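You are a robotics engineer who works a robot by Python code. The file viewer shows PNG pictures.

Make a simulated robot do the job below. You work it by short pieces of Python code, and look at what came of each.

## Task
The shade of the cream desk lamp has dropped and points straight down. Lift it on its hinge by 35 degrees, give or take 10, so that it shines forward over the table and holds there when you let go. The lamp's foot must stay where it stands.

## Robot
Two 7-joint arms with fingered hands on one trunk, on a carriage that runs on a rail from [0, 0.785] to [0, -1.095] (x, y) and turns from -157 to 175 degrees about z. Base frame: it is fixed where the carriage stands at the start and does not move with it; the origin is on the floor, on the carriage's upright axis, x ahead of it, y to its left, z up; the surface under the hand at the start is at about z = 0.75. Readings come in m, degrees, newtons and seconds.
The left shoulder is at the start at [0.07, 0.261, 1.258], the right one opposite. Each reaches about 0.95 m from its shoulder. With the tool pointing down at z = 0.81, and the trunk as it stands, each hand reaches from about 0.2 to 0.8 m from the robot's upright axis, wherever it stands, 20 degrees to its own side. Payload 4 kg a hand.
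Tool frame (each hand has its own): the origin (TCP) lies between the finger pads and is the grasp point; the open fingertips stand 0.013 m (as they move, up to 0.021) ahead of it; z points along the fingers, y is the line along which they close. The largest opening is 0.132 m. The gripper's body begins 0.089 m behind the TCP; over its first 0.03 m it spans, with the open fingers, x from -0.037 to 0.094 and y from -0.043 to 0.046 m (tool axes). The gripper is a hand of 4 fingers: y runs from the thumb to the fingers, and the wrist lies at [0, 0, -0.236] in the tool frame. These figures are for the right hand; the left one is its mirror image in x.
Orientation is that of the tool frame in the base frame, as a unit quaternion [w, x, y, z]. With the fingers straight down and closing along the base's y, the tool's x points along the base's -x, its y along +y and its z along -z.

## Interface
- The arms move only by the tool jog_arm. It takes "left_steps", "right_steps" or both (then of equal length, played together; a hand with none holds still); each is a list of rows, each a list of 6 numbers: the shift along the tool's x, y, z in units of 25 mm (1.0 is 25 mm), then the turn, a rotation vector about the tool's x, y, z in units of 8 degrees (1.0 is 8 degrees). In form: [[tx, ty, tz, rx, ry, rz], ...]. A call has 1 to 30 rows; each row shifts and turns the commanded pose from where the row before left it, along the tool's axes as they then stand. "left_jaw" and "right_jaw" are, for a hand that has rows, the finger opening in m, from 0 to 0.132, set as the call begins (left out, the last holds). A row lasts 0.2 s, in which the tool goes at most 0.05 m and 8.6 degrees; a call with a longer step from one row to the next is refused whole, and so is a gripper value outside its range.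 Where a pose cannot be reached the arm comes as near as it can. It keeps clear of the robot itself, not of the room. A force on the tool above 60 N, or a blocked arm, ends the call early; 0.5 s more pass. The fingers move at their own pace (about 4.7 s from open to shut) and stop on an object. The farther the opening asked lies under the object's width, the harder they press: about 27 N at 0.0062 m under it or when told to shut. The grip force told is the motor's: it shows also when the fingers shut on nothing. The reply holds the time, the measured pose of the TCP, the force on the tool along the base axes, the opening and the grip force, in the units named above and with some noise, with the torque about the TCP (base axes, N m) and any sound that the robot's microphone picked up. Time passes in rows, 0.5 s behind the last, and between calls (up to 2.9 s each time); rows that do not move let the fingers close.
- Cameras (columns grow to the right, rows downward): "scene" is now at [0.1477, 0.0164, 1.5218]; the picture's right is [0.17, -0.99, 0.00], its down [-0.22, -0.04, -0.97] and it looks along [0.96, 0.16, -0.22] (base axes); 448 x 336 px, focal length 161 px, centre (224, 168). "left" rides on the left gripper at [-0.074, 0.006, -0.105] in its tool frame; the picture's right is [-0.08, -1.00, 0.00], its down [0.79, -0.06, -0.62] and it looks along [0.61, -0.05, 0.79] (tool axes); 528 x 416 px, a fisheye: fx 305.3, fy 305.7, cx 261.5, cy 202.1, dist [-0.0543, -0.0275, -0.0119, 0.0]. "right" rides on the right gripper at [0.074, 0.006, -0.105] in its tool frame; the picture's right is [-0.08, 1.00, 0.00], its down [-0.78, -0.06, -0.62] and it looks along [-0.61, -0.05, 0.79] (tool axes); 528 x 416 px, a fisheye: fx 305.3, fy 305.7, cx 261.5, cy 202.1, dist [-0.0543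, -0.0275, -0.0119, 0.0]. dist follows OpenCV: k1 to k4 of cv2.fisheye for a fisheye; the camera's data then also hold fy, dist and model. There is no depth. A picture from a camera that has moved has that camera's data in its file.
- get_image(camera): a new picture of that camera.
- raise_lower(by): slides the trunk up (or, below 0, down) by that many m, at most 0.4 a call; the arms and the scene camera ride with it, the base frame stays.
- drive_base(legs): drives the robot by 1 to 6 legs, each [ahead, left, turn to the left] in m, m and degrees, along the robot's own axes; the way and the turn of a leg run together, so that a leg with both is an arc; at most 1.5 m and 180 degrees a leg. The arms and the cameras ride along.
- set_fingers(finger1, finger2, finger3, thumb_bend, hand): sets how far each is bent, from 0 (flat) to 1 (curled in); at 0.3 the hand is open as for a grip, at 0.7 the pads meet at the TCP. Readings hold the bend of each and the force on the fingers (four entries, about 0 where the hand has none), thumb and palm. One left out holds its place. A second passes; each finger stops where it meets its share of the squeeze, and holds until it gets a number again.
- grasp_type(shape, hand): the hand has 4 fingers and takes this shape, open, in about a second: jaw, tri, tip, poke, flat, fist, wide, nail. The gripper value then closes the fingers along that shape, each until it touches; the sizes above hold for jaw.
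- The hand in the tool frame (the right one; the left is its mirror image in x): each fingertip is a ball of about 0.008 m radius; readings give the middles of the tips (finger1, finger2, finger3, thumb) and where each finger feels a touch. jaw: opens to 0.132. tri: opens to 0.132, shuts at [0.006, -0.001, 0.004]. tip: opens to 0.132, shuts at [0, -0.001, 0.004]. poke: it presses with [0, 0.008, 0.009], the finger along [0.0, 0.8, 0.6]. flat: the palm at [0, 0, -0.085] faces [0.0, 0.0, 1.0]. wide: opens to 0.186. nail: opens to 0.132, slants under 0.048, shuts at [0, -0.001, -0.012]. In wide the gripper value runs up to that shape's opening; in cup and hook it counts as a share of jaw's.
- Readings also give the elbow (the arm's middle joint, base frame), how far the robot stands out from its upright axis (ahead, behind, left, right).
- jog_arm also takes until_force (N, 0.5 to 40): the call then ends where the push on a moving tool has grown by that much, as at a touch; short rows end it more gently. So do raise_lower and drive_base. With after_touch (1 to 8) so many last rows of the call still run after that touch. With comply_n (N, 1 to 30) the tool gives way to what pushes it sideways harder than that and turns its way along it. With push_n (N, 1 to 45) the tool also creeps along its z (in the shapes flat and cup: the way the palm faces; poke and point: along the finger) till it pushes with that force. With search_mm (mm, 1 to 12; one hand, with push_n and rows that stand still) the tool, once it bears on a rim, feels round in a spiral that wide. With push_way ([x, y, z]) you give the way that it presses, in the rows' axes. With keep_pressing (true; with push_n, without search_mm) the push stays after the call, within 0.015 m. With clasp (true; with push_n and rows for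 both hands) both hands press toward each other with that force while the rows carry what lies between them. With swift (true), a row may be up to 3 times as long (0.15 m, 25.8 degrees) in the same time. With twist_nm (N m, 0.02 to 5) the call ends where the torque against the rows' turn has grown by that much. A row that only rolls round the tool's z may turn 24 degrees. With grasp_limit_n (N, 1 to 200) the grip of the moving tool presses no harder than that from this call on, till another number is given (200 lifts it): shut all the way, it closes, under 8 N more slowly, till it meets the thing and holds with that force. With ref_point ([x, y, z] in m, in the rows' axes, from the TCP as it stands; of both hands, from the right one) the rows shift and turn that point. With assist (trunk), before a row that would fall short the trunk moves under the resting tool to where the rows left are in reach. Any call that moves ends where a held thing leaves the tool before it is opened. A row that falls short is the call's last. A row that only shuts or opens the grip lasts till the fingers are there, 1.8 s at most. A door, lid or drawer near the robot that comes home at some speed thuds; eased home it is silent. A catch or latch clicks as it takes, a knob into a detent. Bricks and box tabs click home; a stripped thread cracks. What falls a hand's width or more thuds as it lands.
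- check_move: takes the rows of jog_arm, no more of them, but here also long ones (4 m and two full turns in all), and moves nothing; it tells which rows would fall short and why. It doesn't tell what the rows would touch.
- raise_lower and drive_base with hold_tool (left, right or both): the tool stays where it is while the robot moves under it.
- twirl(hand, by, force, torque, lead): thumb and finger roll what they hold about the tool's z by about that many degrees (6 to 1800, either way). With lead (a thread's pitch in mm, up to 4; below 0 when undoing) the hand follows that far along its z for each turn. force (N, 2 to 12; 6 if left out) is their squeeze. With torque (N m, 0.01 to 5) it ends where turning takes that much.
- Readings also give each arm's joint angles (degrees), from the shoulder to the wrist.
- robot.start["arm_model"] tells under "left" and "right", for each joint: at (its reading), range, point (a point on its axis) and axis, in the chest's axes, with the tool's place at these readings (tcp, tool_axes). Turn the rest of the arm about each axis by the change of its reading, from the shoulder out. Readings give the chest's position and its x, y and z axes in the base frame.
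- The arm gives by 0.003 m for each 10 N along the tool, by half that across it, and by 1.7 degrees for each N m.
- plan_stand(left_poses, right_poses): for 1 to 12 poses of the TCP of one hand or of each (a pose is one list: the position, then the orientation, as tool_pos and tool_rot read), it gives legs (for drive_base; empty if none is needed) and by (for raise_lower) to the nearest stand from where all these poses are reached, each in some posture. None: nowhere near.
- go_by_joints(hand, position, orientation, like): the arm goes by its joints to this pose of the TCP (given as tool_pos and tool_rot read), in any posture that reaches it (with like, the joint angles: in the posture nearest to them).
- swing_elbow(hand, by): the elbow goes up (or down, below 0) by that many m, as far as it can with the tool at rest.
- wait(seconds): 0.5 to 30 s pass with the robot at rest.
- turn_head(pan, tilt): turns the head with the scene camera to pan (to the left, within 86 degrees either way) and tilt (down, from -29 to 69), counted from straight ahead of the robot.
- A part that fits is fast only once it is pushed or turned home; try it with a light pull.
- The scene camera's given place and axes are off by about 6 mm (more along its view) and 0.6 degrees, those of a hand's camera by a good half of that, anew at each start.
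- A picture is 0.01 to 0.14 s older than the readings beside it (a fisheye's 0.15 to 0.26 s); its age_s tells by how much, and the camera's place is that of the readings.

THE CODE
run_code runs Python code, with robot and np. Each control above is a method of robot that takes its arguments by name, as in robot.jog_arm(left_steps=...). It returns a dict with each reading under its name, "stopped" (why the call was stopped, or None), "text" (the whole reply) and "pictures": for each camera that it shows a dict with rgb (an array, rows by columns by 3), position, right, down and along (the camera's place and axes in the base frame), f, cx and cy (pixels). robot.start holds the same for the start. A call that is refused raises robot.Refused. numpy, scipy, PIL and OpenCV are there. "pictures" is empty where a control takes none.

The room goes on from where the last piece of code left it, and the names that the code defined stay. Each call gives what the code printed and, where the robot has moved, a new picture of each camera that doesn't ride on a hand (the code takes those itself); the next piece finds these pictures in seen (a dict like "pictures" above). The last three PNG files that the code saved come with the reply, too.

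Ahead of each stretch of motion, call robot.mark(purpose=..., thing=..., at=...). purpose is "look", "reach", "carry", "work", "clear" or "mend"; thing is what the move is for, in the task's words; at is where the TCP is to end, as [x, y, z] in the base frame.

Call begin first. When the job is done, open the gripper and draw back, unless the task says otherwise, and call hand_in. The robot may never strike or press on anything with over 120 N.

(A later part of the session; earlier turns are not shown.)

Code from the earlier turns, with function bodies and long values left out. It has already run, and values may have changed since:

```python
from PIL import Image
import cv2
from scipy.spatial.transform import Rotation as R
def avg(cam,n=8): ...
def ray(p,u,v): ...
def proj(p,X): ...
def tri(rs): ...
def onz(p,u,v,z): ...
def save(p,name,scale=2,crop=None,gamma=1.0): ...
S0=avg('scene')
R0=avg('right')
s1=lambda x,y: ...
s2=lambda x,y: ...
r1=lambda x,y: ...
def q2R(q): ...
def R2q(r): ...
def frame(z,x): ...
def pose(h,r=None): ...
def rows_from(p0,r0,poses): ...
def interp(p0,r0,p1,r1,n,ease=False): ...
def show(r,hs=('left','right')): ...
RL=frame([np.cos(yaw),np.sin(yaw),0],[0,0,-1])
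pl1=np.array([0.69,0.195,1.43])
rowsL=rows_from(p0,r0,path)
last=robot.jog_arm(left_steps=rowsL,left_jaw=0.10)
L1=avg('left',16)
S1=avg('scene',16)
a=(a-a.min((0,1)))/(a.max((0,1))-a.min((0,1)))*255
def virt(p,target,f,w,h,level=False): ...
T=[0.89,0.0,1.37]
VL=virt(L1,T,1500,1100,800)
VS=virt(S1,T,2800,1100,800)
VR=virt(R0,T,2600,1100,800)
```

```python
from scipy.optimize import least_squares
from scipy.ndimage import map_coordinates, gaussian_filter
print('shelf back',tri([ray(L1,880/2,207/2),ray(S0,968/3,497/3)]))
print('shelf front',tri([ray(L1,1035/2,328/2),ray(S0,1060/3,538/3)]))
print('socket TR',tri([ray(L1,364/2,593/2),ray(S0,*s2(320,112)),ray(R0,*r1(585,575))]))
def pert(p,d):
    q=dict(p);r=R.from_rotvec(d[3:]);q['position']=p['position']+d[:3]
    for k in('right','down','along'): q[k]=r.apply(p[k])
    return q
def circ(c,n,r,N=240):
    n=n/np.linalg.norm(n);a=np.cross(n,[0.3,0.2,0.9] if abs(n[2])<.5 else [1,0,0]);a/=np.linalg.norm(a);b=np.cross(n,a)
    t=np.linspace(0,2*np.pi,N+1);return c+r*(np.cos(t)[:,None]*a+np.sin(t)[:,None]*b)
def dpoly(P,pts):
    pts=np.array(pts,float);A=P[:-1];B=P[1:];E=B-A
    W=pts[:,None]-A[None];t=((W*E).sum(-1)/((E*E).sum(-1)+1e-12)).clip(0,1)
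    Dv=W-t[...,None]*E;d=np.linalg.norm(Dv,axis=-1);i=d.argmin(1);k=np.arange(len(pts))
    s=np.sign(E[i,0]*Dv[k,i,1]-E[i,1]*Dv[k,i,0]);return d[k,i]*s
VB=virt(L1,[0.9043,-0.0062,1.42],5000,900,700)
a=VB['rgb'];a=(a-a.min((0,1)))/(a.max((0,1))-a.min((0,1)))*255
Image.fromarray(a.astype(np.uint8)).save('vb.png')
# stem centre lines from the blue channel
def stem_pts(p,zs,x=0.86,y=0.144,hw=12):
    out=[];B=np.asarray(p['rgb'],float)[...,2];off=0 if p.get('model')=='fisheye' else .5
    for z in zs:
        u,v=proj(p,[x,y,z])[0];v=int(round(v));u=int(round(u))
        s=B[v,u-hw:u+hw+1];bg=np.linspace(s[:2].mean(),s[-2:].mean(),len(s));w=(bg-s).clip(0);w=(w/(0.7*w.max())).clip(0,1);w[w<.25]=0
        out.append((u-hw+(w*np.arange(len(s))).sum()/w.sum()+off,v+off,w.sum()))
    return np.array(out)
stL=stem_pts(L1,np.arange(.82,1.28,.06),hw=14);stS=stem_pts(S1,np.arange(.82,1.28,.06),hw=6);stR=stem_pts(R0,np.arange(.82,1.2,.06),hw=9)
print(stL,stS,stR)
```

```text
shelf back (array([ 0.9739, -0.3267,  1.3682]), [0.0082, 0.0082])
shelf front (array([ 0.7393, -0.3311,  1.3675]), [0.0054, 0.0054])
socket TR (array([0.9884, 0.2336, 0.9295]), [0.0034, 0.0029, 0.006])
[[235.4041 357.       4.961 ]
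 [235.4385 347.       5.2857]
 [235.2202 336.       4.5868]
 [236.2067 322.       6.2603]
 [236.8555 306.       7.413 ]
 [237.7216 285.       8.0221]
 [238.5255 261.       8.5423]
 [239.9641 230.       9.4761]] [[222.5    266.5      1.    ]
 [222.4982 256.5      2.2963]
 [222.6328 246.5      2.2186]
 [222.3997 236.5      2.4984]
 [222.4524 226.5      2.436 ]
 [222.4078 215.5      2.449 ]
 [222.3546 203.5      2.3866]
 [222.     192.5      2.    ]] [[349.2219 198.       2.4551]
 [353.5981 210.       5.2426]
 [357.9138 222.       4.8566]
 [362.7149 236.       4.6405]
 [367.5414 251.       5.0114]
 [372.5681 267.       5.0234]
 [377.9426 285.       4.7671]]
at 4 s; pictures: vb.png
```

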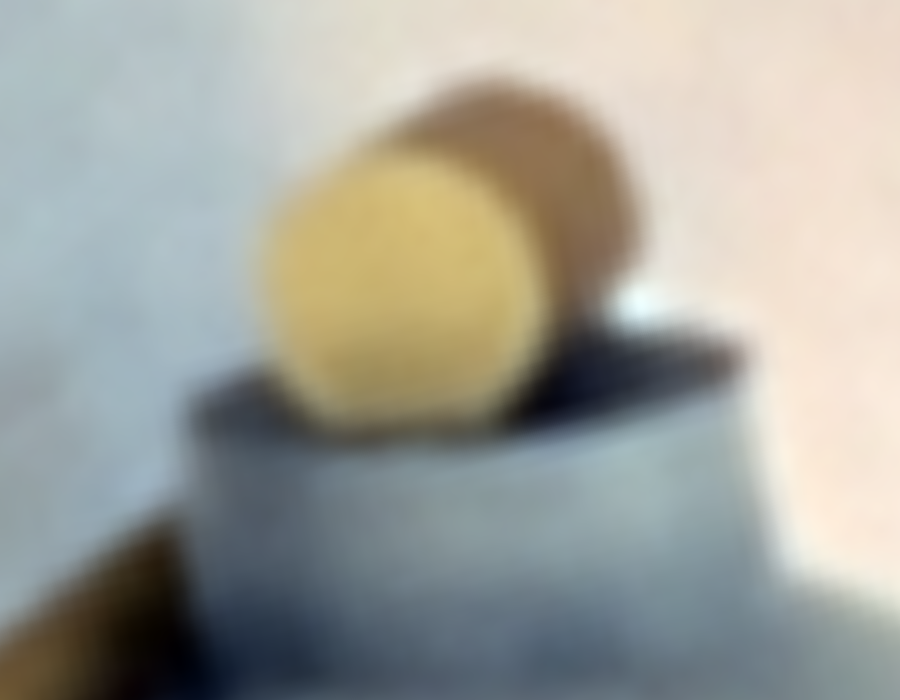

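```python
def v2p(V,p,pts): return np.array([proj(p,ray(V,u,v)[0]+ray(V,u,v)[1])[0] for u,v in pts])
views={'S':(S1,'scene'),'L1':(L1,'left'),'R0':(R0,'right')}
def rim_pts(V,us,v0,v1):
    g=gaussian_filter(V['rgb'].mean(-1),2);out=[]
    for u in us:
        s=g[v0:v1,u];d=np.gradient(s);out.append((u,v0+d.argmax()))
    return out
obs=[] # (view, feature, pts, sigma)
obs.append(('L1','rim',v2p(VL,L1,rim_pts(VL,range(290,740,40),660,798)+[(268,630)]),.7))
obs.append(('S','rim',v2p(VS,S1,rim_pts(VS,range(330,840,50),640,790)+[(266,680),(888,645)]),.7))
obs.append(('R0','rim',v2p(VR,R0,rim_pts(VR,range(270,850,50),650,798)+[(243,675),(869,640)]),.7))
obs.append(('L1','b0',v2p(VB,L1,[(254,280),(275,210),(400,146),(480,175),(535,240),(552,305),(535,380),(280,370),(310,412)]),.4))
obs.append(('L1','b1',v2p(VB,L1,[(495,74),(560,92),(615,145),(645,220),(630,275)]),.4))
obs.append(('L1','neck',v2p(VB,L1,[(183,412),(250,445),(400,452),(500,445),(600,425),(700,397),(750,358),(700,325),(240,375)]),.5))
obs.append(('S','b0',v2p(VS,S1,[(476,225),(505,185)]),.7))
obs.append(('S','b1',v2p(VS,S1,[(674,228)]),.7))
obs.append(('L1','stem',stL[:,:2],.7));obs.append(('S','stem',stS[:,:2],.5));obs.append(('R0','stem',stR[:,:2],.7))
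pts_obs={'sb':[('L1',(235.5-.5,362.5-.5)),('S',s2(427,545)),('R0',r1(432,295))],
 'sock':[('L1',(181.5,296)),('S',s2(320,112)),('R0',r1(585,575))],
 'corner':[('L1',(154,348)),('S',s2(137,402)),('R0',r1(655,357))]}
def model(x,th=None):
    H=x[:3];psi=x[3];th=x[4] if th is None else th
    ax=np.array([np.cos(psi),np.sin(psi),0]);f=np.array([np.sin(psi),-np.cos(psi),0])
    n=-np.cos(th)*np.array([0,0,1])+np.sin(th)*f;u=np.cos(th)*f+np.sin(th)*np.array([0,0,1])
    d,Rr,rb,Lb,dn,rn,ou,oa=x[5:13]
    C=H+u*ou+ax*oa
    m=dict(H=H,ax=ax,f=f,n=n,u=u,C=C+n*d,Rr=Rr,rim=circ(C+n*d,n,Rr),neck=circ(C+n*dn,n,rn),b0=circ(H-ax*Lb/2,ax,rb),b1=circ(H+ax*Lb/2,ax,rb),
      stem=np.c_[np.full(60,x[13]),np.full(60,x[14]),np.linspace(.74,1.36,60)])
    return m
ci={'scene':15,'left':21,'right':27}
def cam(x,v): p,c=views[v];return pert(p,np.r_[np.c_[p['right'],p['down'],p['along']]@x[ci[c]:ci[c]+3],np.c_[p['right'],p['down'],p['along']]@x[ci[c]+3:ci[c]+6]])
def res(x):
    m=model(x);cs={v:cam(x,v) for v in views};out=[]
    for v,ft,pts,s in obs: out.append(dpoly(proj(cs[v],m[ft]),pts)/s)
    for k,l in pts_obs.items():
        X,_=tri([ray(cs[v],*uv) for v,uv in l])
        for v,uv in l: out.append((proj(cs[v],X)[0]-uv)/1.0)
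        if k=='corner': out.append([(X[2]-.75)/.005])
    out.append((proj(cs['S'],[0.5159,0.0895,1.4971])[0]-s1(135,62))/1.0)
    out.append(x[15:21]/[.004,.004,.007,.008,.008,.008]);out.append(x[21:27]/[.0022,.0022,.004,.0045,.0045,.0045]);out.append(x[27:33]/[.0022,.0022,.004,.0045,.0045,.0045])
    out.append(x[11:13]/.006)
    return np.concatenate(out)
x0=np.r_[.9,-.005,1.42,np.radians(-48),.08,.11,.083,.011,.05,.008,.022,0,0,.86,.144,np.zeros(18)]
def fit(x0):
    s=least_squares(res,x0,loss='soft_l1',x_scale=0.01);x=s.x;sd=np.sqrt(np.diag(np.linalg.inv(s.jac.T@s.jac)))
    for n,i in zip('Hx Hy Hz psi th d Rr rb Lb dn rn ou oa sx sy'.split(),range(15)):
        k=57.3 if n in('psi','th') else 1;print(n,round(x[i]*k,4),'+-',round(sd[i]*k,4))
    print(x[15:].reshape(3,6),s.cost,len(s.fun));return x
X=fit(x0);M=model(X);print('front rim',M['C']+M['u']*M['Rr'],M['f'])
```

```text
Hx 0.8954 +- 0.0067
Hy -0.0001 +- 0.0043
Hz 1.4259 +- 0.0029
psi -51.2359 +- 1.2691
th 5.5732 +- 0.5784
d 0.1174 +- 0.002
Rr 0.0854 +- 0.001
rb 0.0115 +- 0.0003
Lb 0.0341 +- 0.003
dn 0.0091 +- 0.0011
rn 0.022 +- 0.0005
ou 0.0014 +- 0.0015
oa -0.0056 +- 0.0056
sx 0.8571 +- 0.0048
sy 0.145 +- 0.0023
[[ 0.     -0.0034  0.0004  0.0051 -0.0029 -0.0023]
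 [-0.      0.0021  0.0023 -0.0038  0.0015 -0.0025]
 [-0.0003  0.0007 -0.0014 -0.0043  0.0014  0.005 ]] 12.278111760158911 130
front rim [ 0.8156 -0.0569  1.3175] [-0.7797 -0.6262  0.    ]
at 4 s; pictures: none, as the robot has not moved
```

```python
yr=np.radians(32);zR=np.array([np.cos(yr),np.sin(yr),0]);RR=frame(zR,[np.sin(yr),-np.cos(yr),0])
zL=RL.apply([0,0,1])
front=lambda x,th=None:(lambda m:m['C']+m['u']*m['Rr'])(model(x,th))
F0=front(X);F1=front(X,np.radians(40));print(F0,F1,RR.apply([0,1,0]))
pr1=F0-zR*0.06+[0,0,0.03]
pl2=np.array([X[13],X[14],1.24])-zL*0.05
pR,rR=pose('right');pL,rL=pose('left')
N=22
pathR=interp(pR,rR,pr1,RR,N,True);pathL=interp(pL,rL,pl2,RL,N,True)
rowsR=rows_from(pR,rR,pathR);rowsL=rows_from(pL,rL,pathL)
print(np.linalg.norm(np.array(rowsR)[:,3:],axis=1).max()*8)
pg=np.array([X[13],X[14],1.24])
c=robot.check_move(right_steps=rows_from(pR,rR,pathR+[(F0+zR*.01+[0,0,.03],RR),(F1+zR*.01+[0,0,.05],RR),(F1-zR*.12+[0,0,.03],RR)]),left_steps=rows_from(pL,rL,pathL+[(pg,RL)]*3))
print(c['text']);print([k for k in c])
```

```text
[ 0.8156 -0.0569  1.3175] [ 0.7812 -0.0846  1.3918] [ 0.  0. -1.]
8.157205212660601
every row is in reach
left fingertips at the last pose, as now bent (base frame): [[0.882, 0.197, 1.262], [0.882, 0.198, 1.239], [0.882, 0.198, 1.216], [0.84, 0.087, 1.238]]
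right fingertips at the last pose, as now bent (base frame): [[0.695, -0.165, 1.348], [0.683, -0.146, 1.348], [0.67, -0.126, 1.348], [0.682, -0.146, 1.497]]
['stopped', 'text', 'every row is in reach', 'left fingertips at the last pose, as now bent (base frame)', 'right fingertips at the last pose, as now bent (base frame)', 'pictures']
at 4 s; pictures: scene
```

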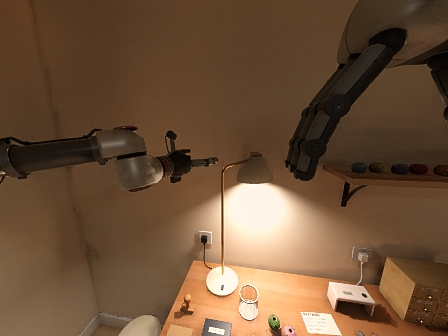

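```python
robot.mark(purpose="reach",thing="the lamp's shade (right hand) and stem (left hand)",at=[float(x) for x in pr1])
last=robot.jog_arm(left_steps=rowsL,right_steps=rowsR,left_jaw=0.06,right_jaw=0.11)
show(last)
L2=avg('left',8);R2=avg('right',8);S2=avg('scene',8)
save(L2,'l.png',2,None,0.7);save(R2,'r.png',2,None,0.7)
```

```text
t 8.4 stopped None chest [0.0009, -0.0006, 1.2576]
left {'tool_pos': [0.8088, 0.163, 1.2398], 'tool_rot': [0.696, 0.123, 0.697, -0.123], 'wrist_force': [0.7, 0.6, -0.2], 'ft_torque': [0.02, -0.02, -0.02], 'finger_gap': 0.0589, 'grip_force': 0.0, 'shape': 'jaw', 'bend': [0.52, 0.52, 0.52, 0.52], 'finger forces': [0.0, 0.1, 0.0, 0.1, 0.0, 0.1], 'fingertips': [[-0.0233, 0.0381, 0.0051], [0.0007, 0.0388, 0.0051], [0.0231, 0.0386, 0.0042], [0.0004, -0.0383, 0.004]], 'joint angles': [83.1, 43.0, -73.4, 93.6, -163.8, 31.6, -23.8], 'elbow': [0.3619, 0.4896, 1.231]}
right {'tool_pos': [0.7638, -0.0899, 1.3477], 'tool_rot': [-0.618, 0.62, -0.341, 0.343], 'wrist_force': [0.6, 0.4, -0.7], 'ft_torque': [0.0, -0.01, 0.04], 'finger_gap': 0.1078, 'grip_force': 0.0, 'shape': 'jaw', 'bend': [0.37, 0.37, 0.37, 0.38], 'finger forces': [0.0, 0.0, 0.0, 0.0, 0.0, 0.0], 'fingertips': [[0.0223, 0.0633, 0.005], [0.0002, 0.0623, 0.0057], [-0.0224, 0.0626, 0.0049], [0.0006, -0.064, 0.0028]], 'joint angles': [117.5, 38.6, -104.6, 95.2, -155.1, 22.1, 86.1], 'elbow': [0.3522, -0.4681, 1.3949]}
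at 8 s; pictures: scene, l.png, r.png
```

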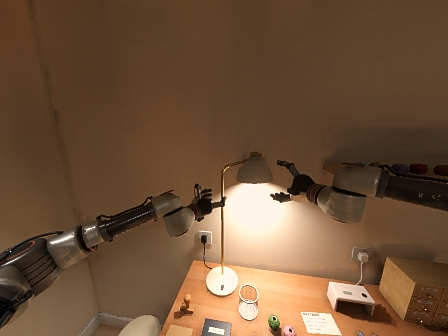

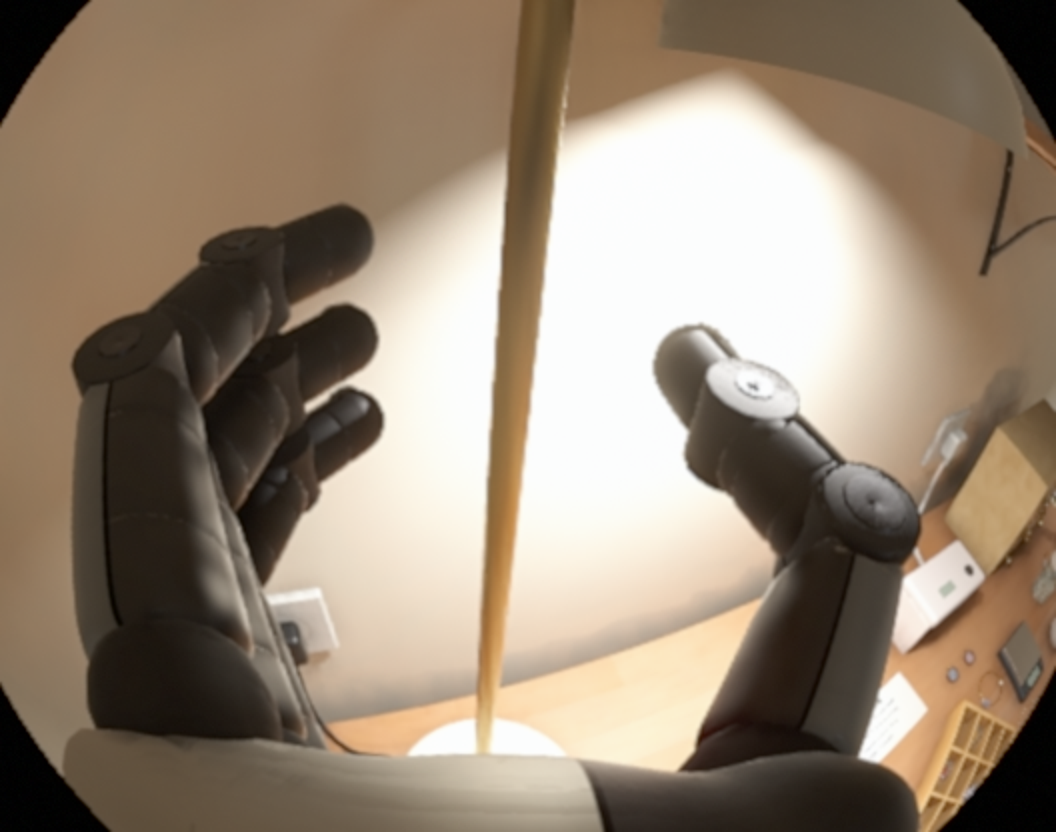

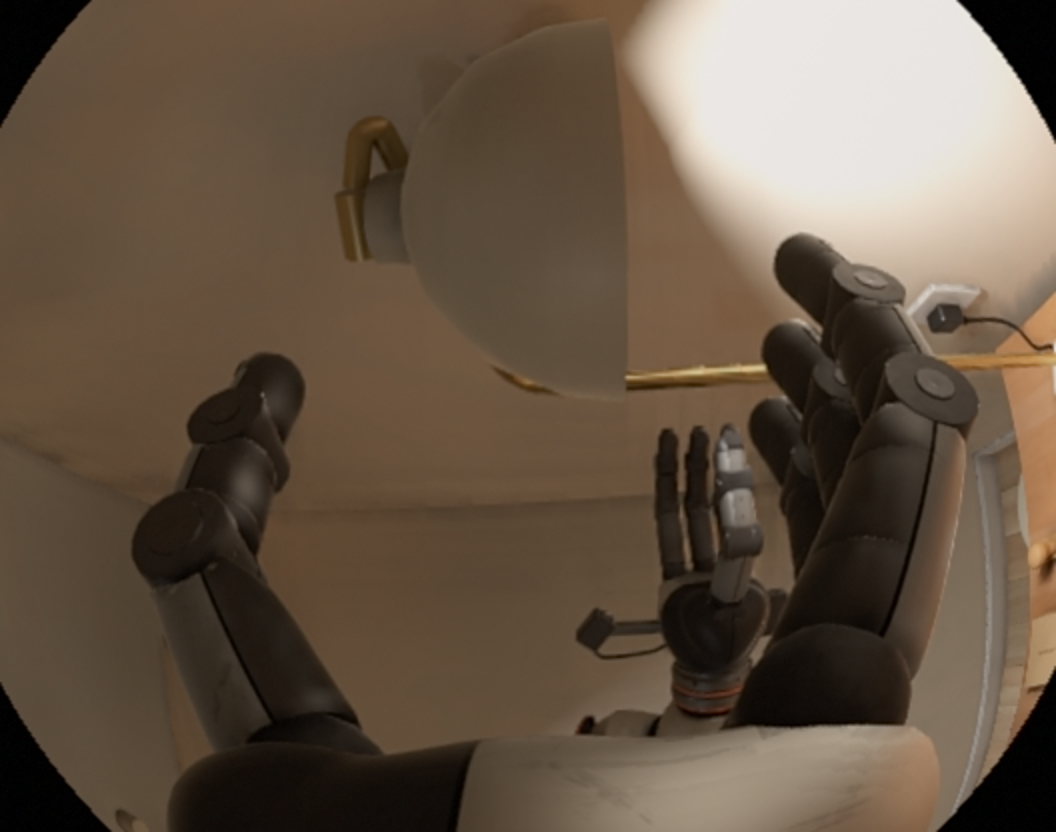

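```python
from PIL import ImageDraw
views['L2']=(L2,'left');views['R2']=(R2,'right')
h=lambda l:np.array(l,float)/2-.5
obs.append(('R2','rim',h([(605,19),(615,90),(622,160),(627,230),(628,300),(627,360),(625,396)]),.6))
obs.append(('L2','rim',h([(660,46),(740,56),(820,74),(900,100),(960,124),(1027,156)]),.7))
obs.append(('R2','stem',h([(640,381),(700,377),(760,373),(970,361),(1040,359)]),.6))
obs.append(('L2','stem',h([(545,20),(533,150),(519,300),(506,450),(493,600),(485,720)]),.6))
obs.append(('R2','b0',h([(345,260),(360,262)]),.6))
obs.append(('R2','b1',h([(335,195),(350,192)]),.6))
obs=[o for o in obs if not(o[0]=='S' and o[1]=='b1')]
X=fit(X);M=model(X);print(front(X),M['f'])
def overlay(x,v,name,sc=3,crop=None,th=None,gamma=.7):
    p=views[v][0];crop=crop or (0,0,p['rgb'].shape[1],p['rgb'].shape[0]);im=save(p,name,sc,crop,gamma);d=ImageDraw.Draw(im);m=model(x,th);off=.5 if p.get('model') else 0
    for k in('rim','neck','b0','b1','stem'):
        for u,w in proj(cam(x,v),m[k][::(1 if k=='stem' else 2 if k=='rim' else 8)]):
            u=(u+off-crop[0])*sc;w=(w+off-crop[1])*sc;d.ellipse([u-1,w-1,u+1,w+1],fill='red' if k!='neck' else 'cyan')
    im.save(name)
overlay(X,'R2','r.png',4,(150,0,420,260));overlay(X,'L2','l.png',2);overlay(X,'L1','l1.png',5,(225,50,425,210))
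```

```text
Hx 0.8898 +- 0.0017
Hy 0.0034 +- 0.002
Hz 1.4242 +- 0.0015
psi -51.0381 +- 0.854
th 5.8042 +- 0.2795
d 0.1173 +- 0.0006
Rr 0.0856 +- 0.0008
rb 0.0113 +- 0.0002
Lb 0.0332 +- 0.0008
dn 0.0099 +- 0.0005
rn 0.0219 +- 0.0004
ou 0.0003 +- 0.0006
oa -0.0009 +- 0.0013
sx 0.8556 +- 0.0012
sy 0.1457 +- 0.0017
[[-0.0001 -0.0033 -0.0003  0.0028 -0.003  -0.0004]
 [ 0.0013  0.004   0.0033 -0.0059 -0.0012 -0.0027]
 [-0.0004 -0.0017 -0.0046 -0.0017  0.001   0.0078]] 16.10567024815097 157
[ 0.8135 -0.0571  1.3162] [-0.7775 -0.6289  0.    ]
at 8 s; pictures: r.png, l.png, l1.png
```

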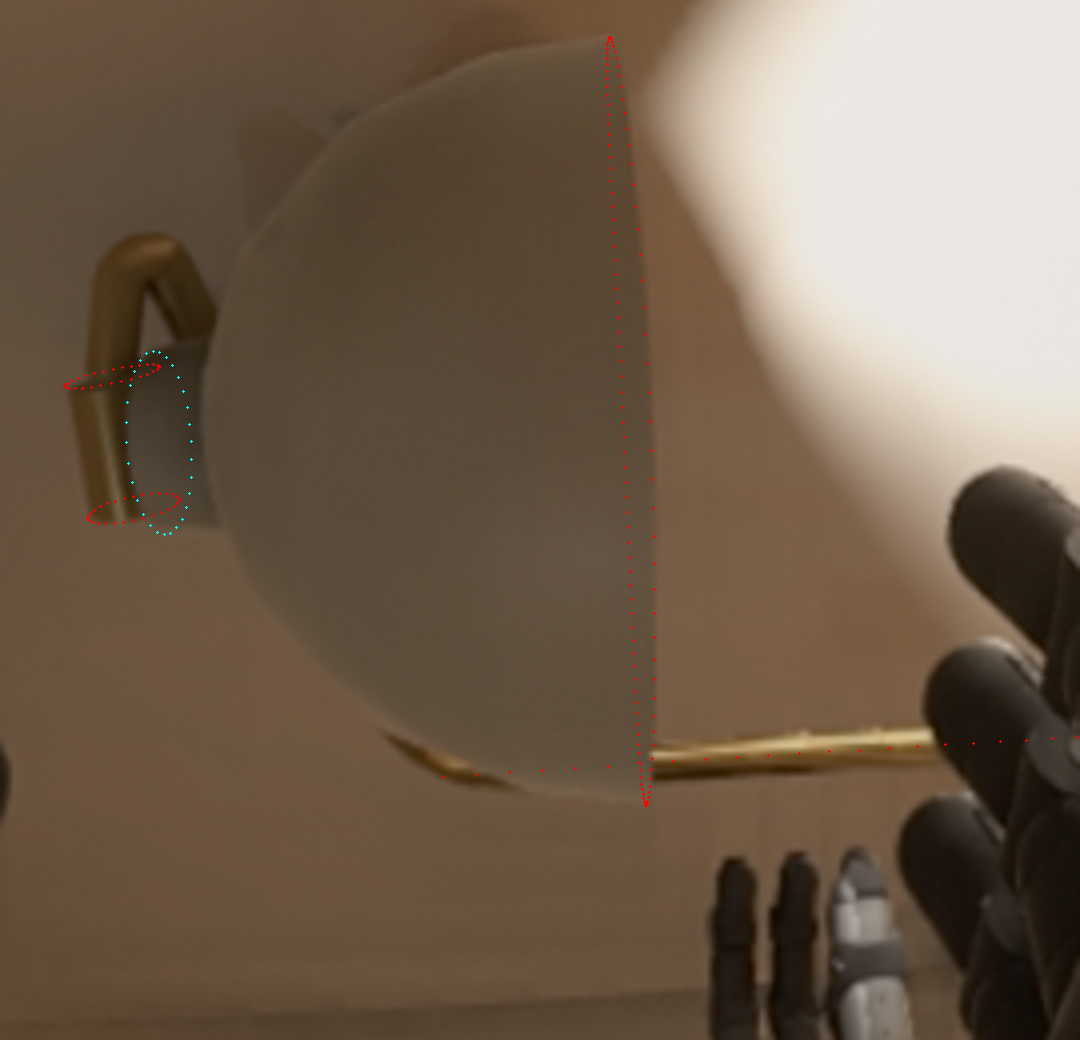

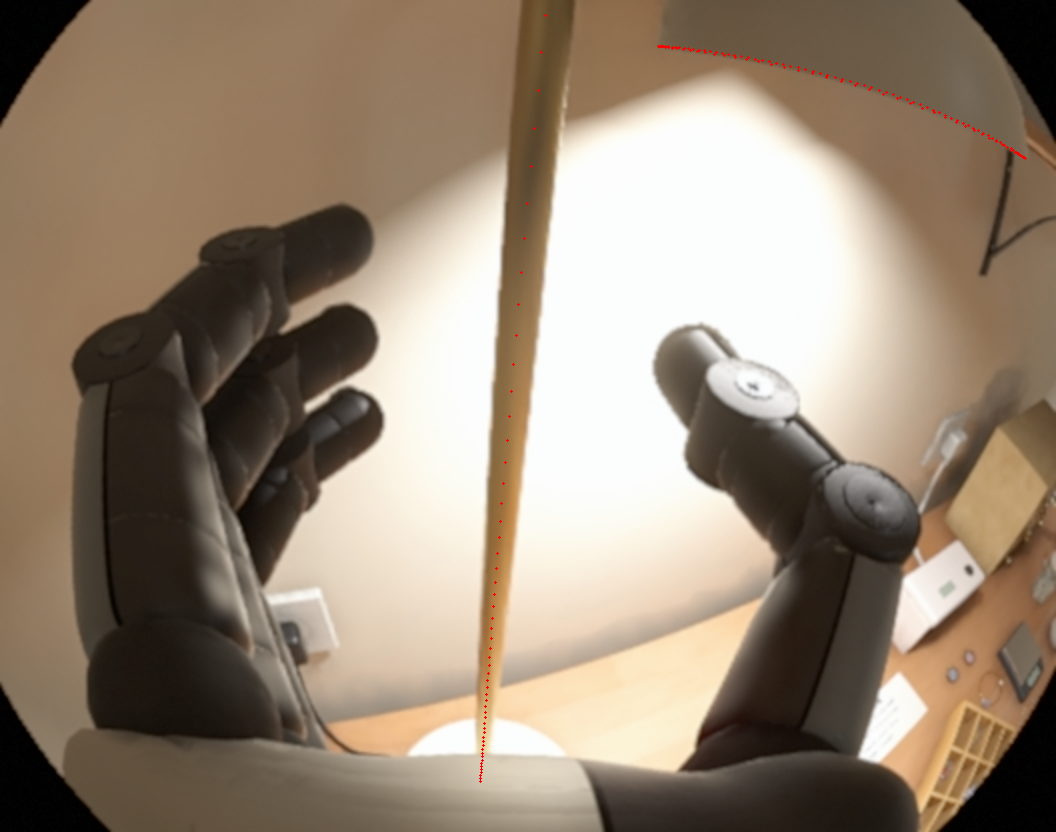

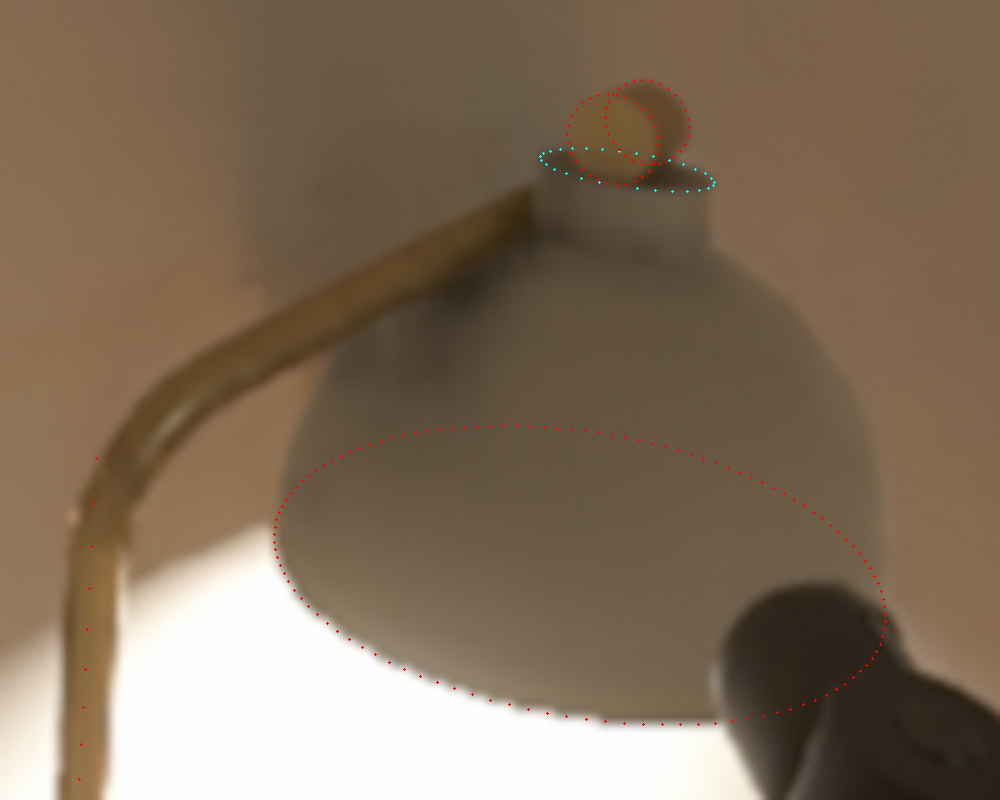

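```python
def tips(hd,r):
    p,rr=pose(hd,r);return p+rr.apply(r[hd+'_fingertips'])
tL,tR=tips('left',last),tips('right',last)
for v,t in[('L2',tL),('R2',tR),('R2',tL)]:
    print(v,((proj(views[v][0],t)+.5)*2).round(),((proj(cam(X,v),t)+.5)*2).round(),sep='\n')
for v,t,name,crop in[('L2',tL,'l.png',(140,80,400,260)),('R2',np.r_[tR,tL],'r.png',(100,90,440,260))]:
    sc=4;im=save(views[v][0],name,sc,crop,.6);d=ImageDraw.Draw(im)
    for c,col in((views[v][0],'cyan'),(cam(X,v),'red')):
        for q in t:
            P=(proj(c,circ(q,q-c['position'],.008,40))+.5-crop[:2])*sc;d.line([tuple(a) for a in P],fill=col)
    im.save(name)
```

```text
L2
[[348. 258.]
 [352. 356.]
 [361. 435.]
 [695. 380.]]
[[340. 231.]
 [344. 333.]
 [352. 415.]
 [694. 358.]]
R2
[[810. 265.]
 [791. 349.]
 [778. 426.]
 [256. 389.]]
[[802. 274.]
 [784. 355.]
 [772. 429.]
 [265. 398.]]
R2
[[667. 444.]
 [699. 442.]
 [729. 441.]
 [730. 452.]]
[[665. 444.]
 [698. 441.]
 [727. 440.]
 [728. 452.]]
at 8 s; pictures: l.png, r.png
```

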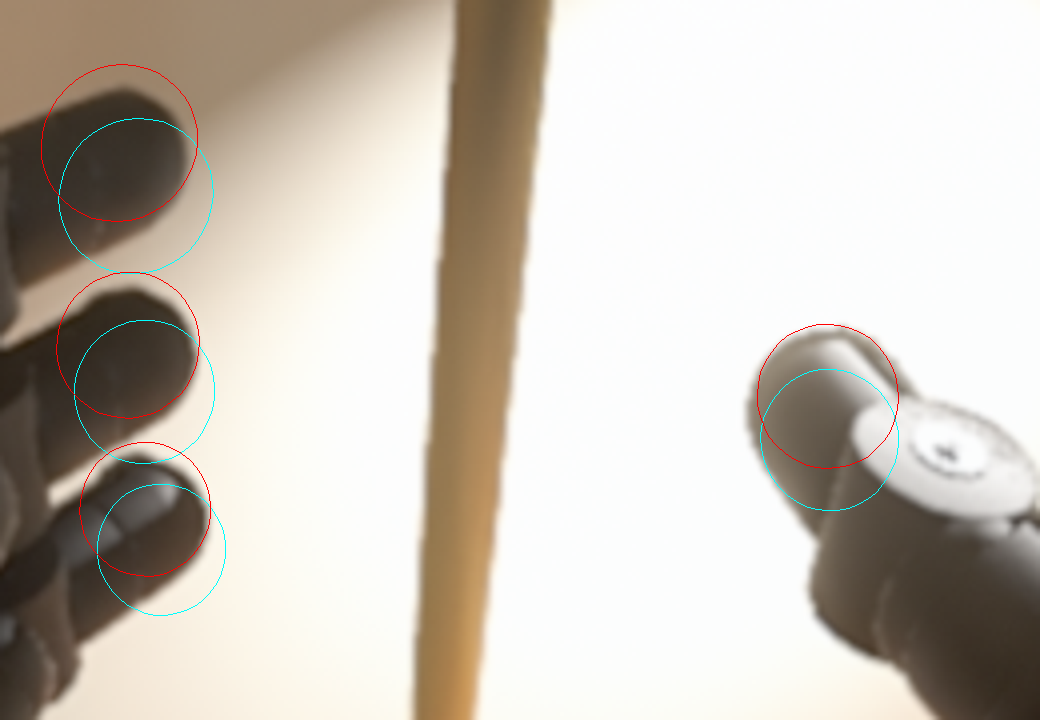

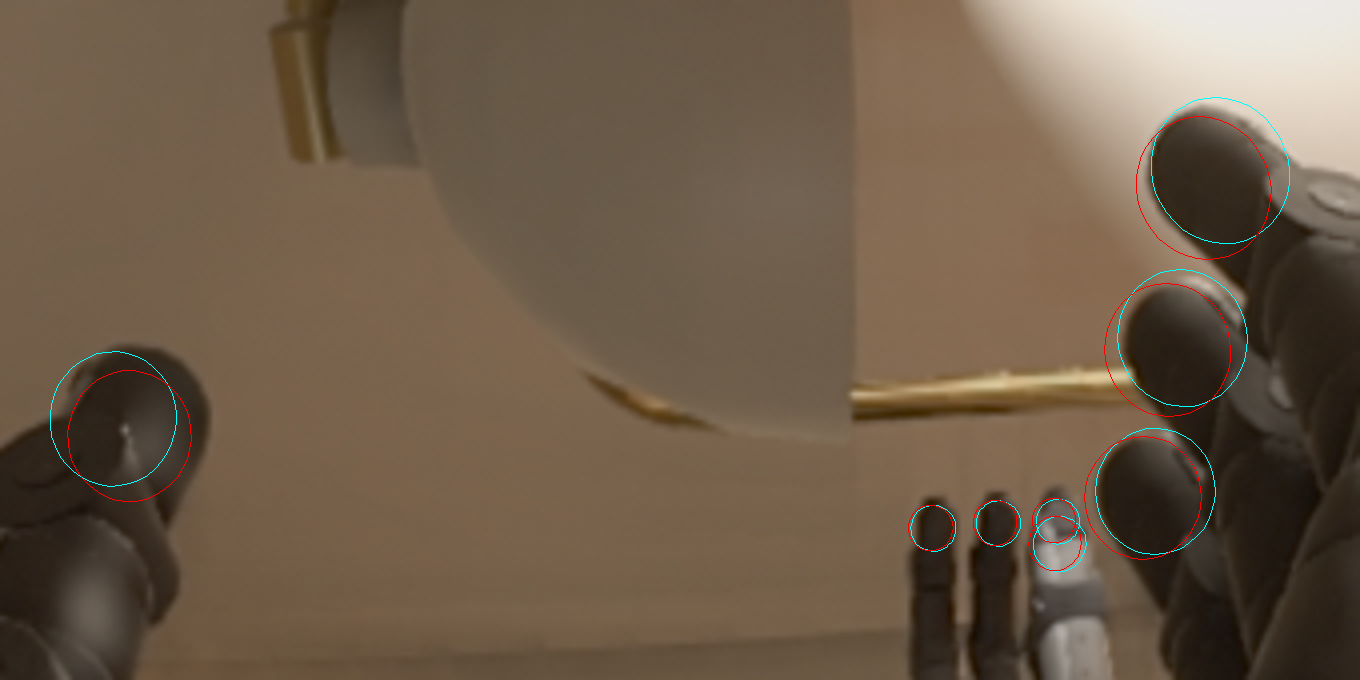

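```python
zR=-M['f'];RR=frame(zR,M['ax']);F0=front(X)
pg=np.array([X[13],X[14],1.24])+RL.apply([0,0.001,-0.002])
pr2=F0+zR*0.009+[0,0,0.0625-0.016]
pR,rR=pose('right');pL,rL=pose('left')
N=7
robot.mark(purpose="reach",thing="the shade's front rim (right hand) and the lamp's stem (left hand)",at=[float(x) for x in pr2])
last=robot.jog_arm(left_steps=rows_from(pL,rL,interp(pL,rL,pg,RL,N,True)),right_steps=rows_from(pR,rR,interp(pR,rR,pr2,RR,N,True)),left_jaw=0.032)
show(last);print(pg,pr2)
L3=avg('left',4);R3=avg('right',4);views['L3']=(L3,'left');views['R3']=(R3,'right')
overlay(X,'L3','l.png',2);overlay(X,'R3','r.png',2)
pL,rL=pose('left');print('stem in tool',rL.inv().apply([X[13],X[14],pL[2]]-pL))
```

```text
t 10.3 stopped None chest [0.0008, -0.0008, 1.2579]
left {'tool_pos': [0.8549, 0.148, 1.2388], 'tool_rot': [0.696, 0.123, 0.697, -0.123], 'wrist_force': [0.2, -0.2, -0.1], 'ft_torque': [0.03, 0.0, 0.05], 'finger_gap': 0.0307, 'grip_force': 0.1, 'shape': 'jaw', 'bend': [0.6, 0.6, 0.6, 0.61], 'finger forces': [0.0, 0.0, 0.0, 0.0, 0.1, 0.0], 'fingertips': [[-0.0229, 0.0239, 0.0059], [0.0006, 0.0244, 0.0059], [0.023, 0.0244, 0.0058], [-0.0004, -0.0256, 0.0033]], 'joint angles': [79.1, 35.5, -66.4, 80.9, -158.4, 26.5, -36.4], 'elbow': [0.3851, 0.4552, 1.2141]}
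right {'tool_pos': [0.8196, -0.0516, 1.3636], 'tool_rot': [0.639, -0.636, 0.306, -0.305], 'wrist_force': [0.6, -0.6, 0.0], 'ft_torque': [0.01, 0.03, -0.02], 'finger_gap': 0.1078, 'grip_force': 0.1, 'shape': 'jaw', 'bend': [0.37, 0.37, 0.37, 0.38], 'finger forces': [0.0, 0.0, 0.0, 0.1, 0.1, 0.0], 'fingertips': [[0.0223, 0.0633, 0.005], [0.0002, 0.0623, 0.0057], [-0.0224, 0.0626, 0.0049], [0.0006, -0.064, 0.0028]], 'joint angles': [117.6, 27.9, -110.2, 73.8, -141.7, 3.0, 76.8], 'elbow': [0.3768, -0.4065, 1.4051]}
[0.8541 0.1473 1.24  ] [ 0.8205 -0.0514  1.3627]
stem in tool [-0.     -0.0019  0.0015]
at 10 s; pictures: scene, l.png, r.png
```

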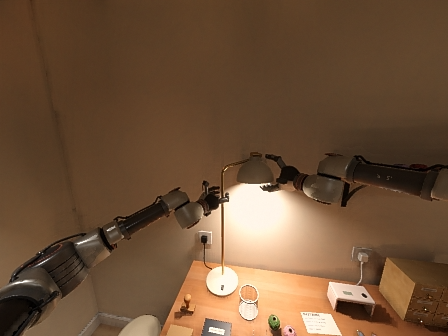

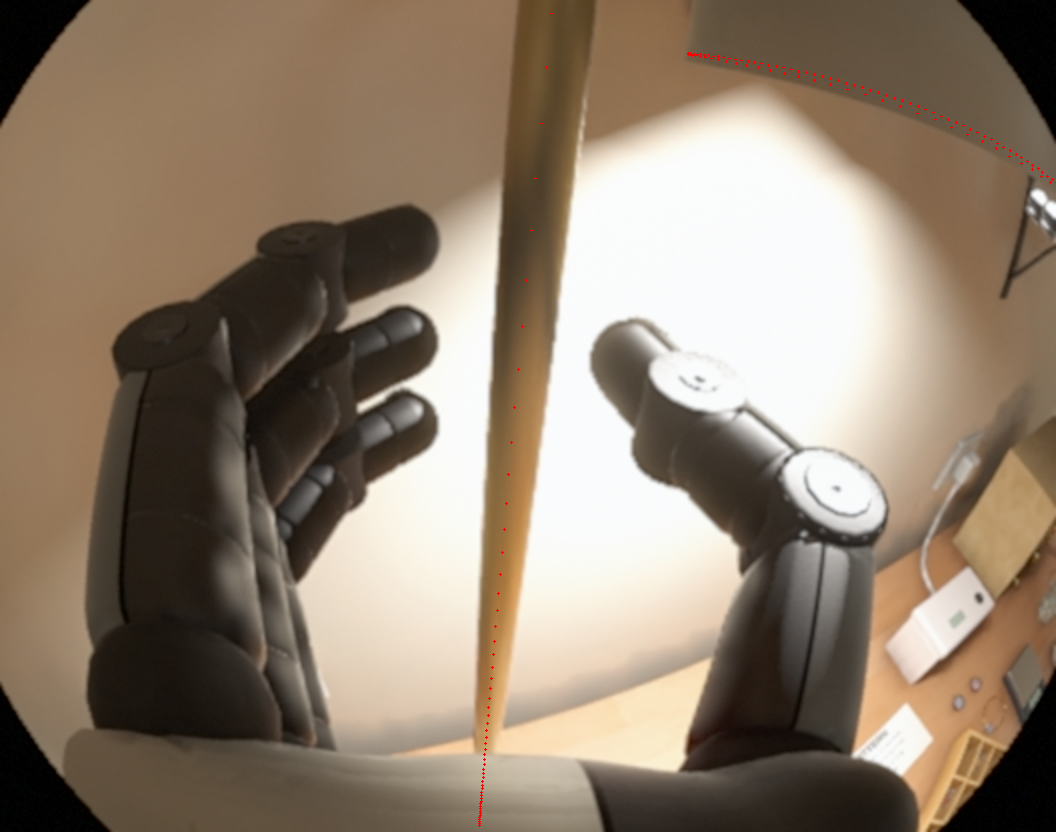

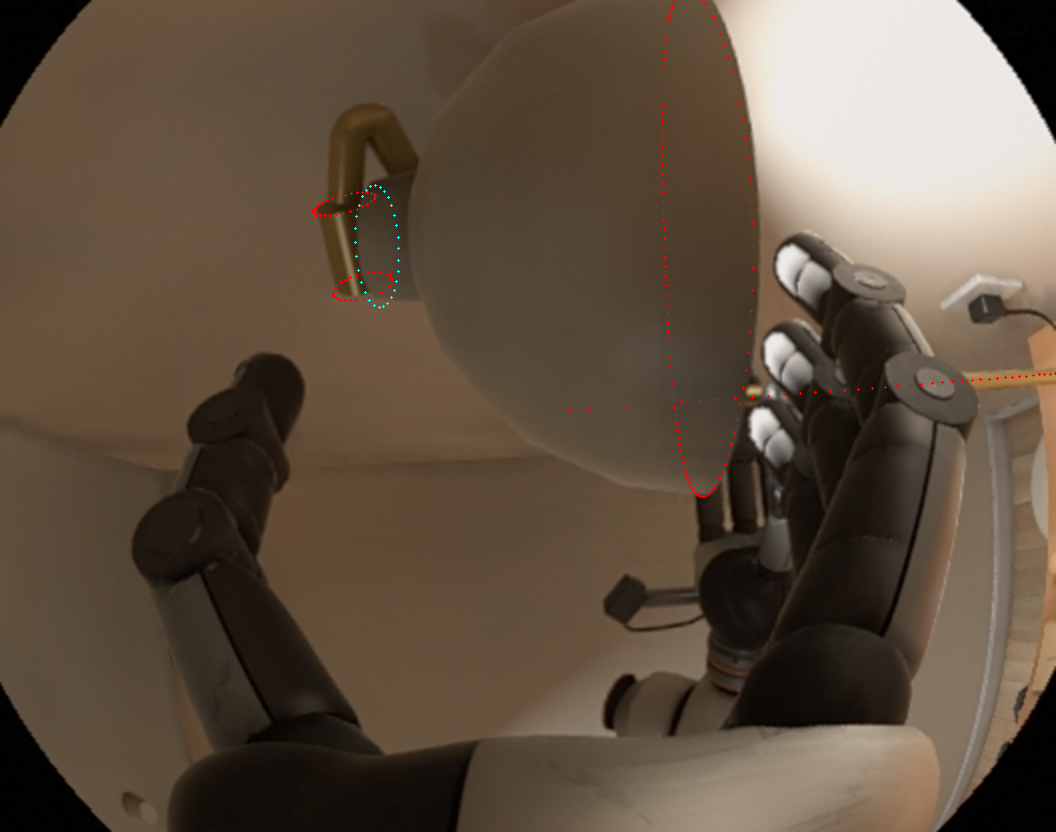

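```python
robot.mark(purpose="reach",thing="the lamp's stem, to keep the foot in place",at=[float(x) for x in pg])
last=robot.jog_arm(left_steps=[[0]*6]*3,left_jaw=0.0,grasp_limit_n=20)
show(last)
L4=avg('left',4);R4=avg('right',4);views['L4']=(L4,'left');views['R4']=(R4,'right')
overlay(X,'L4','l.png',2);overlay(X,'R4','r.png',2)
```

```text
t 12.0 stopped None chest [0.0008, -0.0006, 1.2579]
left {'tool_pos': [0.8557, 0.1452, 1.2382], 'tool_rot': [0.696, 0.123, 0.696, -0.123], 'wrist_force': [0.7, -0.2, 0.6], 'mean force': [0.57, 0.04, 0.11], 'ft_torque': [0.0, 0.04, 0.05], 'finger_gap': 0.0069, 'grip_force': 20.1, 'shape': 'jaw', 'bend': [0.69, 0.69, 0.69, 0.67], 'finger forces': [6.1, 6.2, 6.3, 0.0, 19.8, 0.0], 'fingertips': [[-0.0231, 0.01, 0.005], [-0.0004, 0.0097, 0.005], [0.0233, 0.0093, 0.0051], [-0.0001, -0.014, 0.0027]], 'touch': [[-0.0228, 0.0037, 0.0025], [-0.0002, 0.0049, 0.0029], [0.0229, 0.0053, 0.0023], [-0.0005, -0.0077, 0.0021]], 'joint angles': [79.1, 35.4, -66.4, 80.7, -158.5, 26.5, -36.4], 'elbow': [0.3861, 0.4531, 1.2105]}
right {'tool_pos': [0.8196, -0.0517, 1.3634], 'tool_rot': [0.639, -0.636, 0.307, -0.305], 'wrist_force': [0.7, 0.3, -0.3], 'mean force': [-0.01, 0.06, 0.04], 'ft_torque': [0.03, -0.01, -0.02], 'finger_gap': 0.1078, 'grip_force': 0.0, 'shape': 'jaw', 'bend': [0.37, 0.37, 0.37, 0.38], 'finger forces': [0.0, 0.1, 0.0, 0.0, 0.1, 0.0], 'fingertips': [[0.0223, 0.0633, 0.005], [0.0002, 0.0623, 0.0057], [-0.0224, 0.0626, 0.0049], [0.0006, -0.064, 0.0028]], 'joint angles': [117.6, 27.9, -110.2, 73.8, -141.7, 3.1, 76.8], 'elbow': [0.38, -0.4093, 1.4051]}
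at 12 s; pictures: scene, l.png, r.png
```

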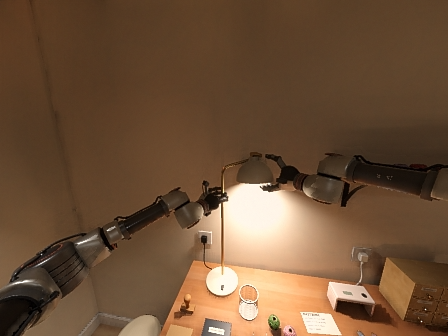

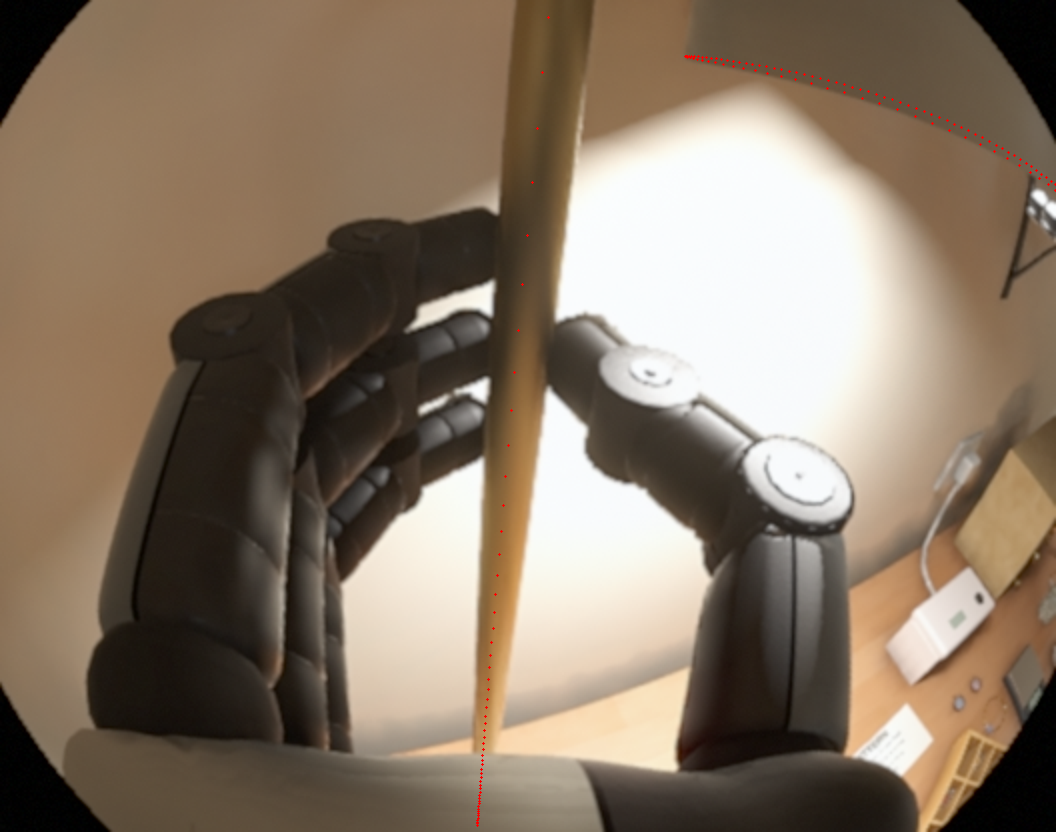

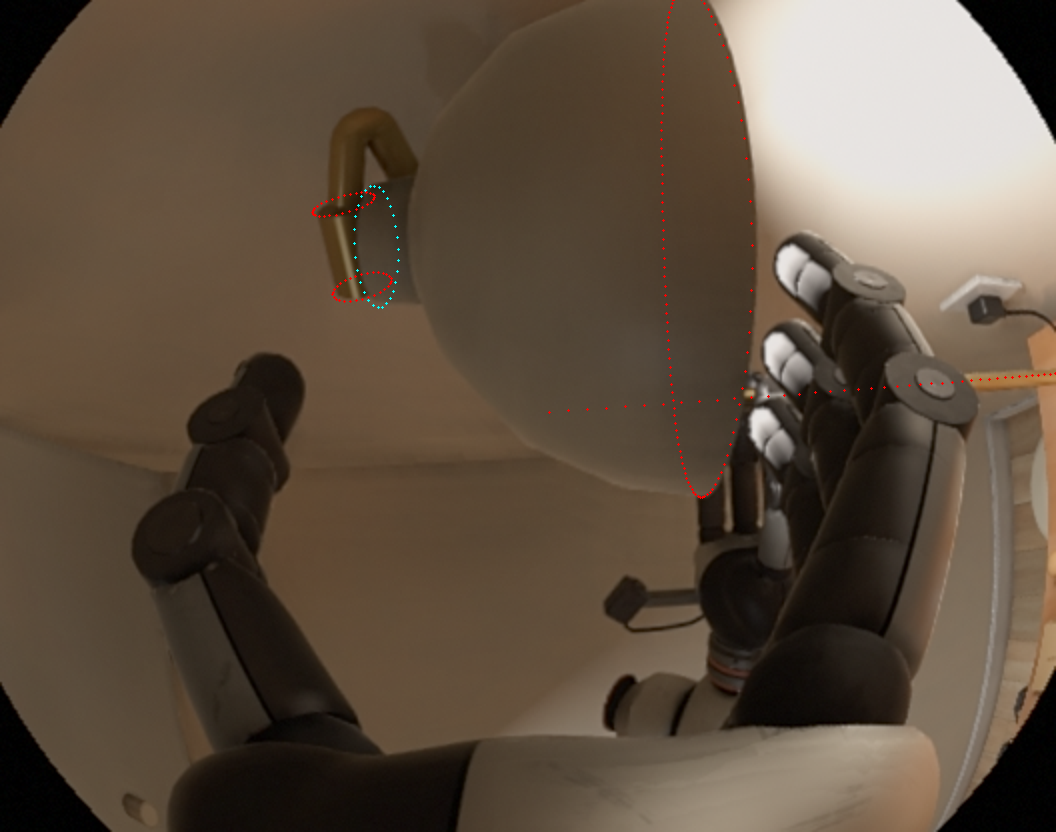

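```python
th0=X[4]
pR,rR=pose('right')
off=pR+[0,0,0.008]-F0
arc=lambda a:front(X,th0+np.radians(a))+off
path=[(pR+[0,0,0.004],rR),(pR+[0,0,0.008],rR)]+[(arc(a),rR) for a in np.linspace(1.75,14,8)]
robot.mark(purpose="work",thing="lift the lamp's shade on its hinge",at=[float(x) for x in arc(35)])
last=robot.jog_arm(right_steps=rows_from(pR,rR,path),until_force=12)
show(last);print(arc(14))
L5=avg('left',4);R5=avg('right',4);views['L5']=(L5,'left');views['R5']=(R5,'right')
overlay(X,'L5','l.png',2,th=th0+np.radians(14));overlay(X,'R5','r.png',2,th=th0+np.radians(14))
```

```text
t 14.4 stopped None chest [0.0003, -0.0015, 1.2571]
left {'tool_pos': [0.8565, 0.1462, 1.24], 'tool_rot': [0.696, 0.123, 0.697, -0.123], 'wrist_force': [1.7, -0.1, 1.3], 'ft_torque': [0.02, 0.0, 0.03], 'finger_gap': 0.007, 'grip_force': 19.8, 'shape': 'jaw', 'bend': [0.69, 0.69, 0.69, 0.67], 'finger forces': [6.5, 6.5, 6.5, 0.1, 19.2, 0.0], 'fingertips': [[-0.0231, 0.01, 0.005], [-0.0004, 0.0097, 0.005], [0.0233, 0.0093, 0.0051], [-0.0001, -0.014, 0.0027]], 'touch': [[-0.0233, 0.0047, 0.0032], [-0.0005, 0.0044, 0.0035], [0.023, 0.0055, 0.0029], [-0.0004, -0.0081, 0.0018]], 'joint angles': [79.1, 35.4, -66.4, 80.7, -158.5, 26.5, -36.4], 'elbow': [0.3861, 0.4531, 1.2105]}
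right {'tool_pos': [0.8023, -0.067, 1.3966], 'tool_rot': [-0.637, 0.638, -0.307, 0.304], 'wrist_force': [-2.0, -2.9, -6.2], 'ft_torque': [-0.18, 0.09, 0.01], 'finger_gap': 0.1097, 'grip_force': 0.0, 'shape': 'jaw', 'bend': [0.37, 0.37, 0.37, 0.37], 'finger forces': [1.9, 1.9, 2.5, 0.0, 0.1, 0.0], 'fingertips': [[0.0223, 0.0633, 0.005], [0.0002, 0.0623, 0.0057], [-0.0224, 0.0626, 0.0049], [-0.0007, -0.0652, 0.0029]], 'touch': [[0.0233, 0.0571, 0.0066], [-0.0009, 0.0568, 0.0077], [-0.023, 0.057, 0.0072], None], 'joint angles': [125.5, 28.8, -117.3, 76.1, -137.2, 1.3, 79.0], 'elbow': [0.3539, -0.4165, 1.4437]}
[ 0.8015 -0.0663  1.3982]
at 14 s; pictures: scene, l.png, r.png
```

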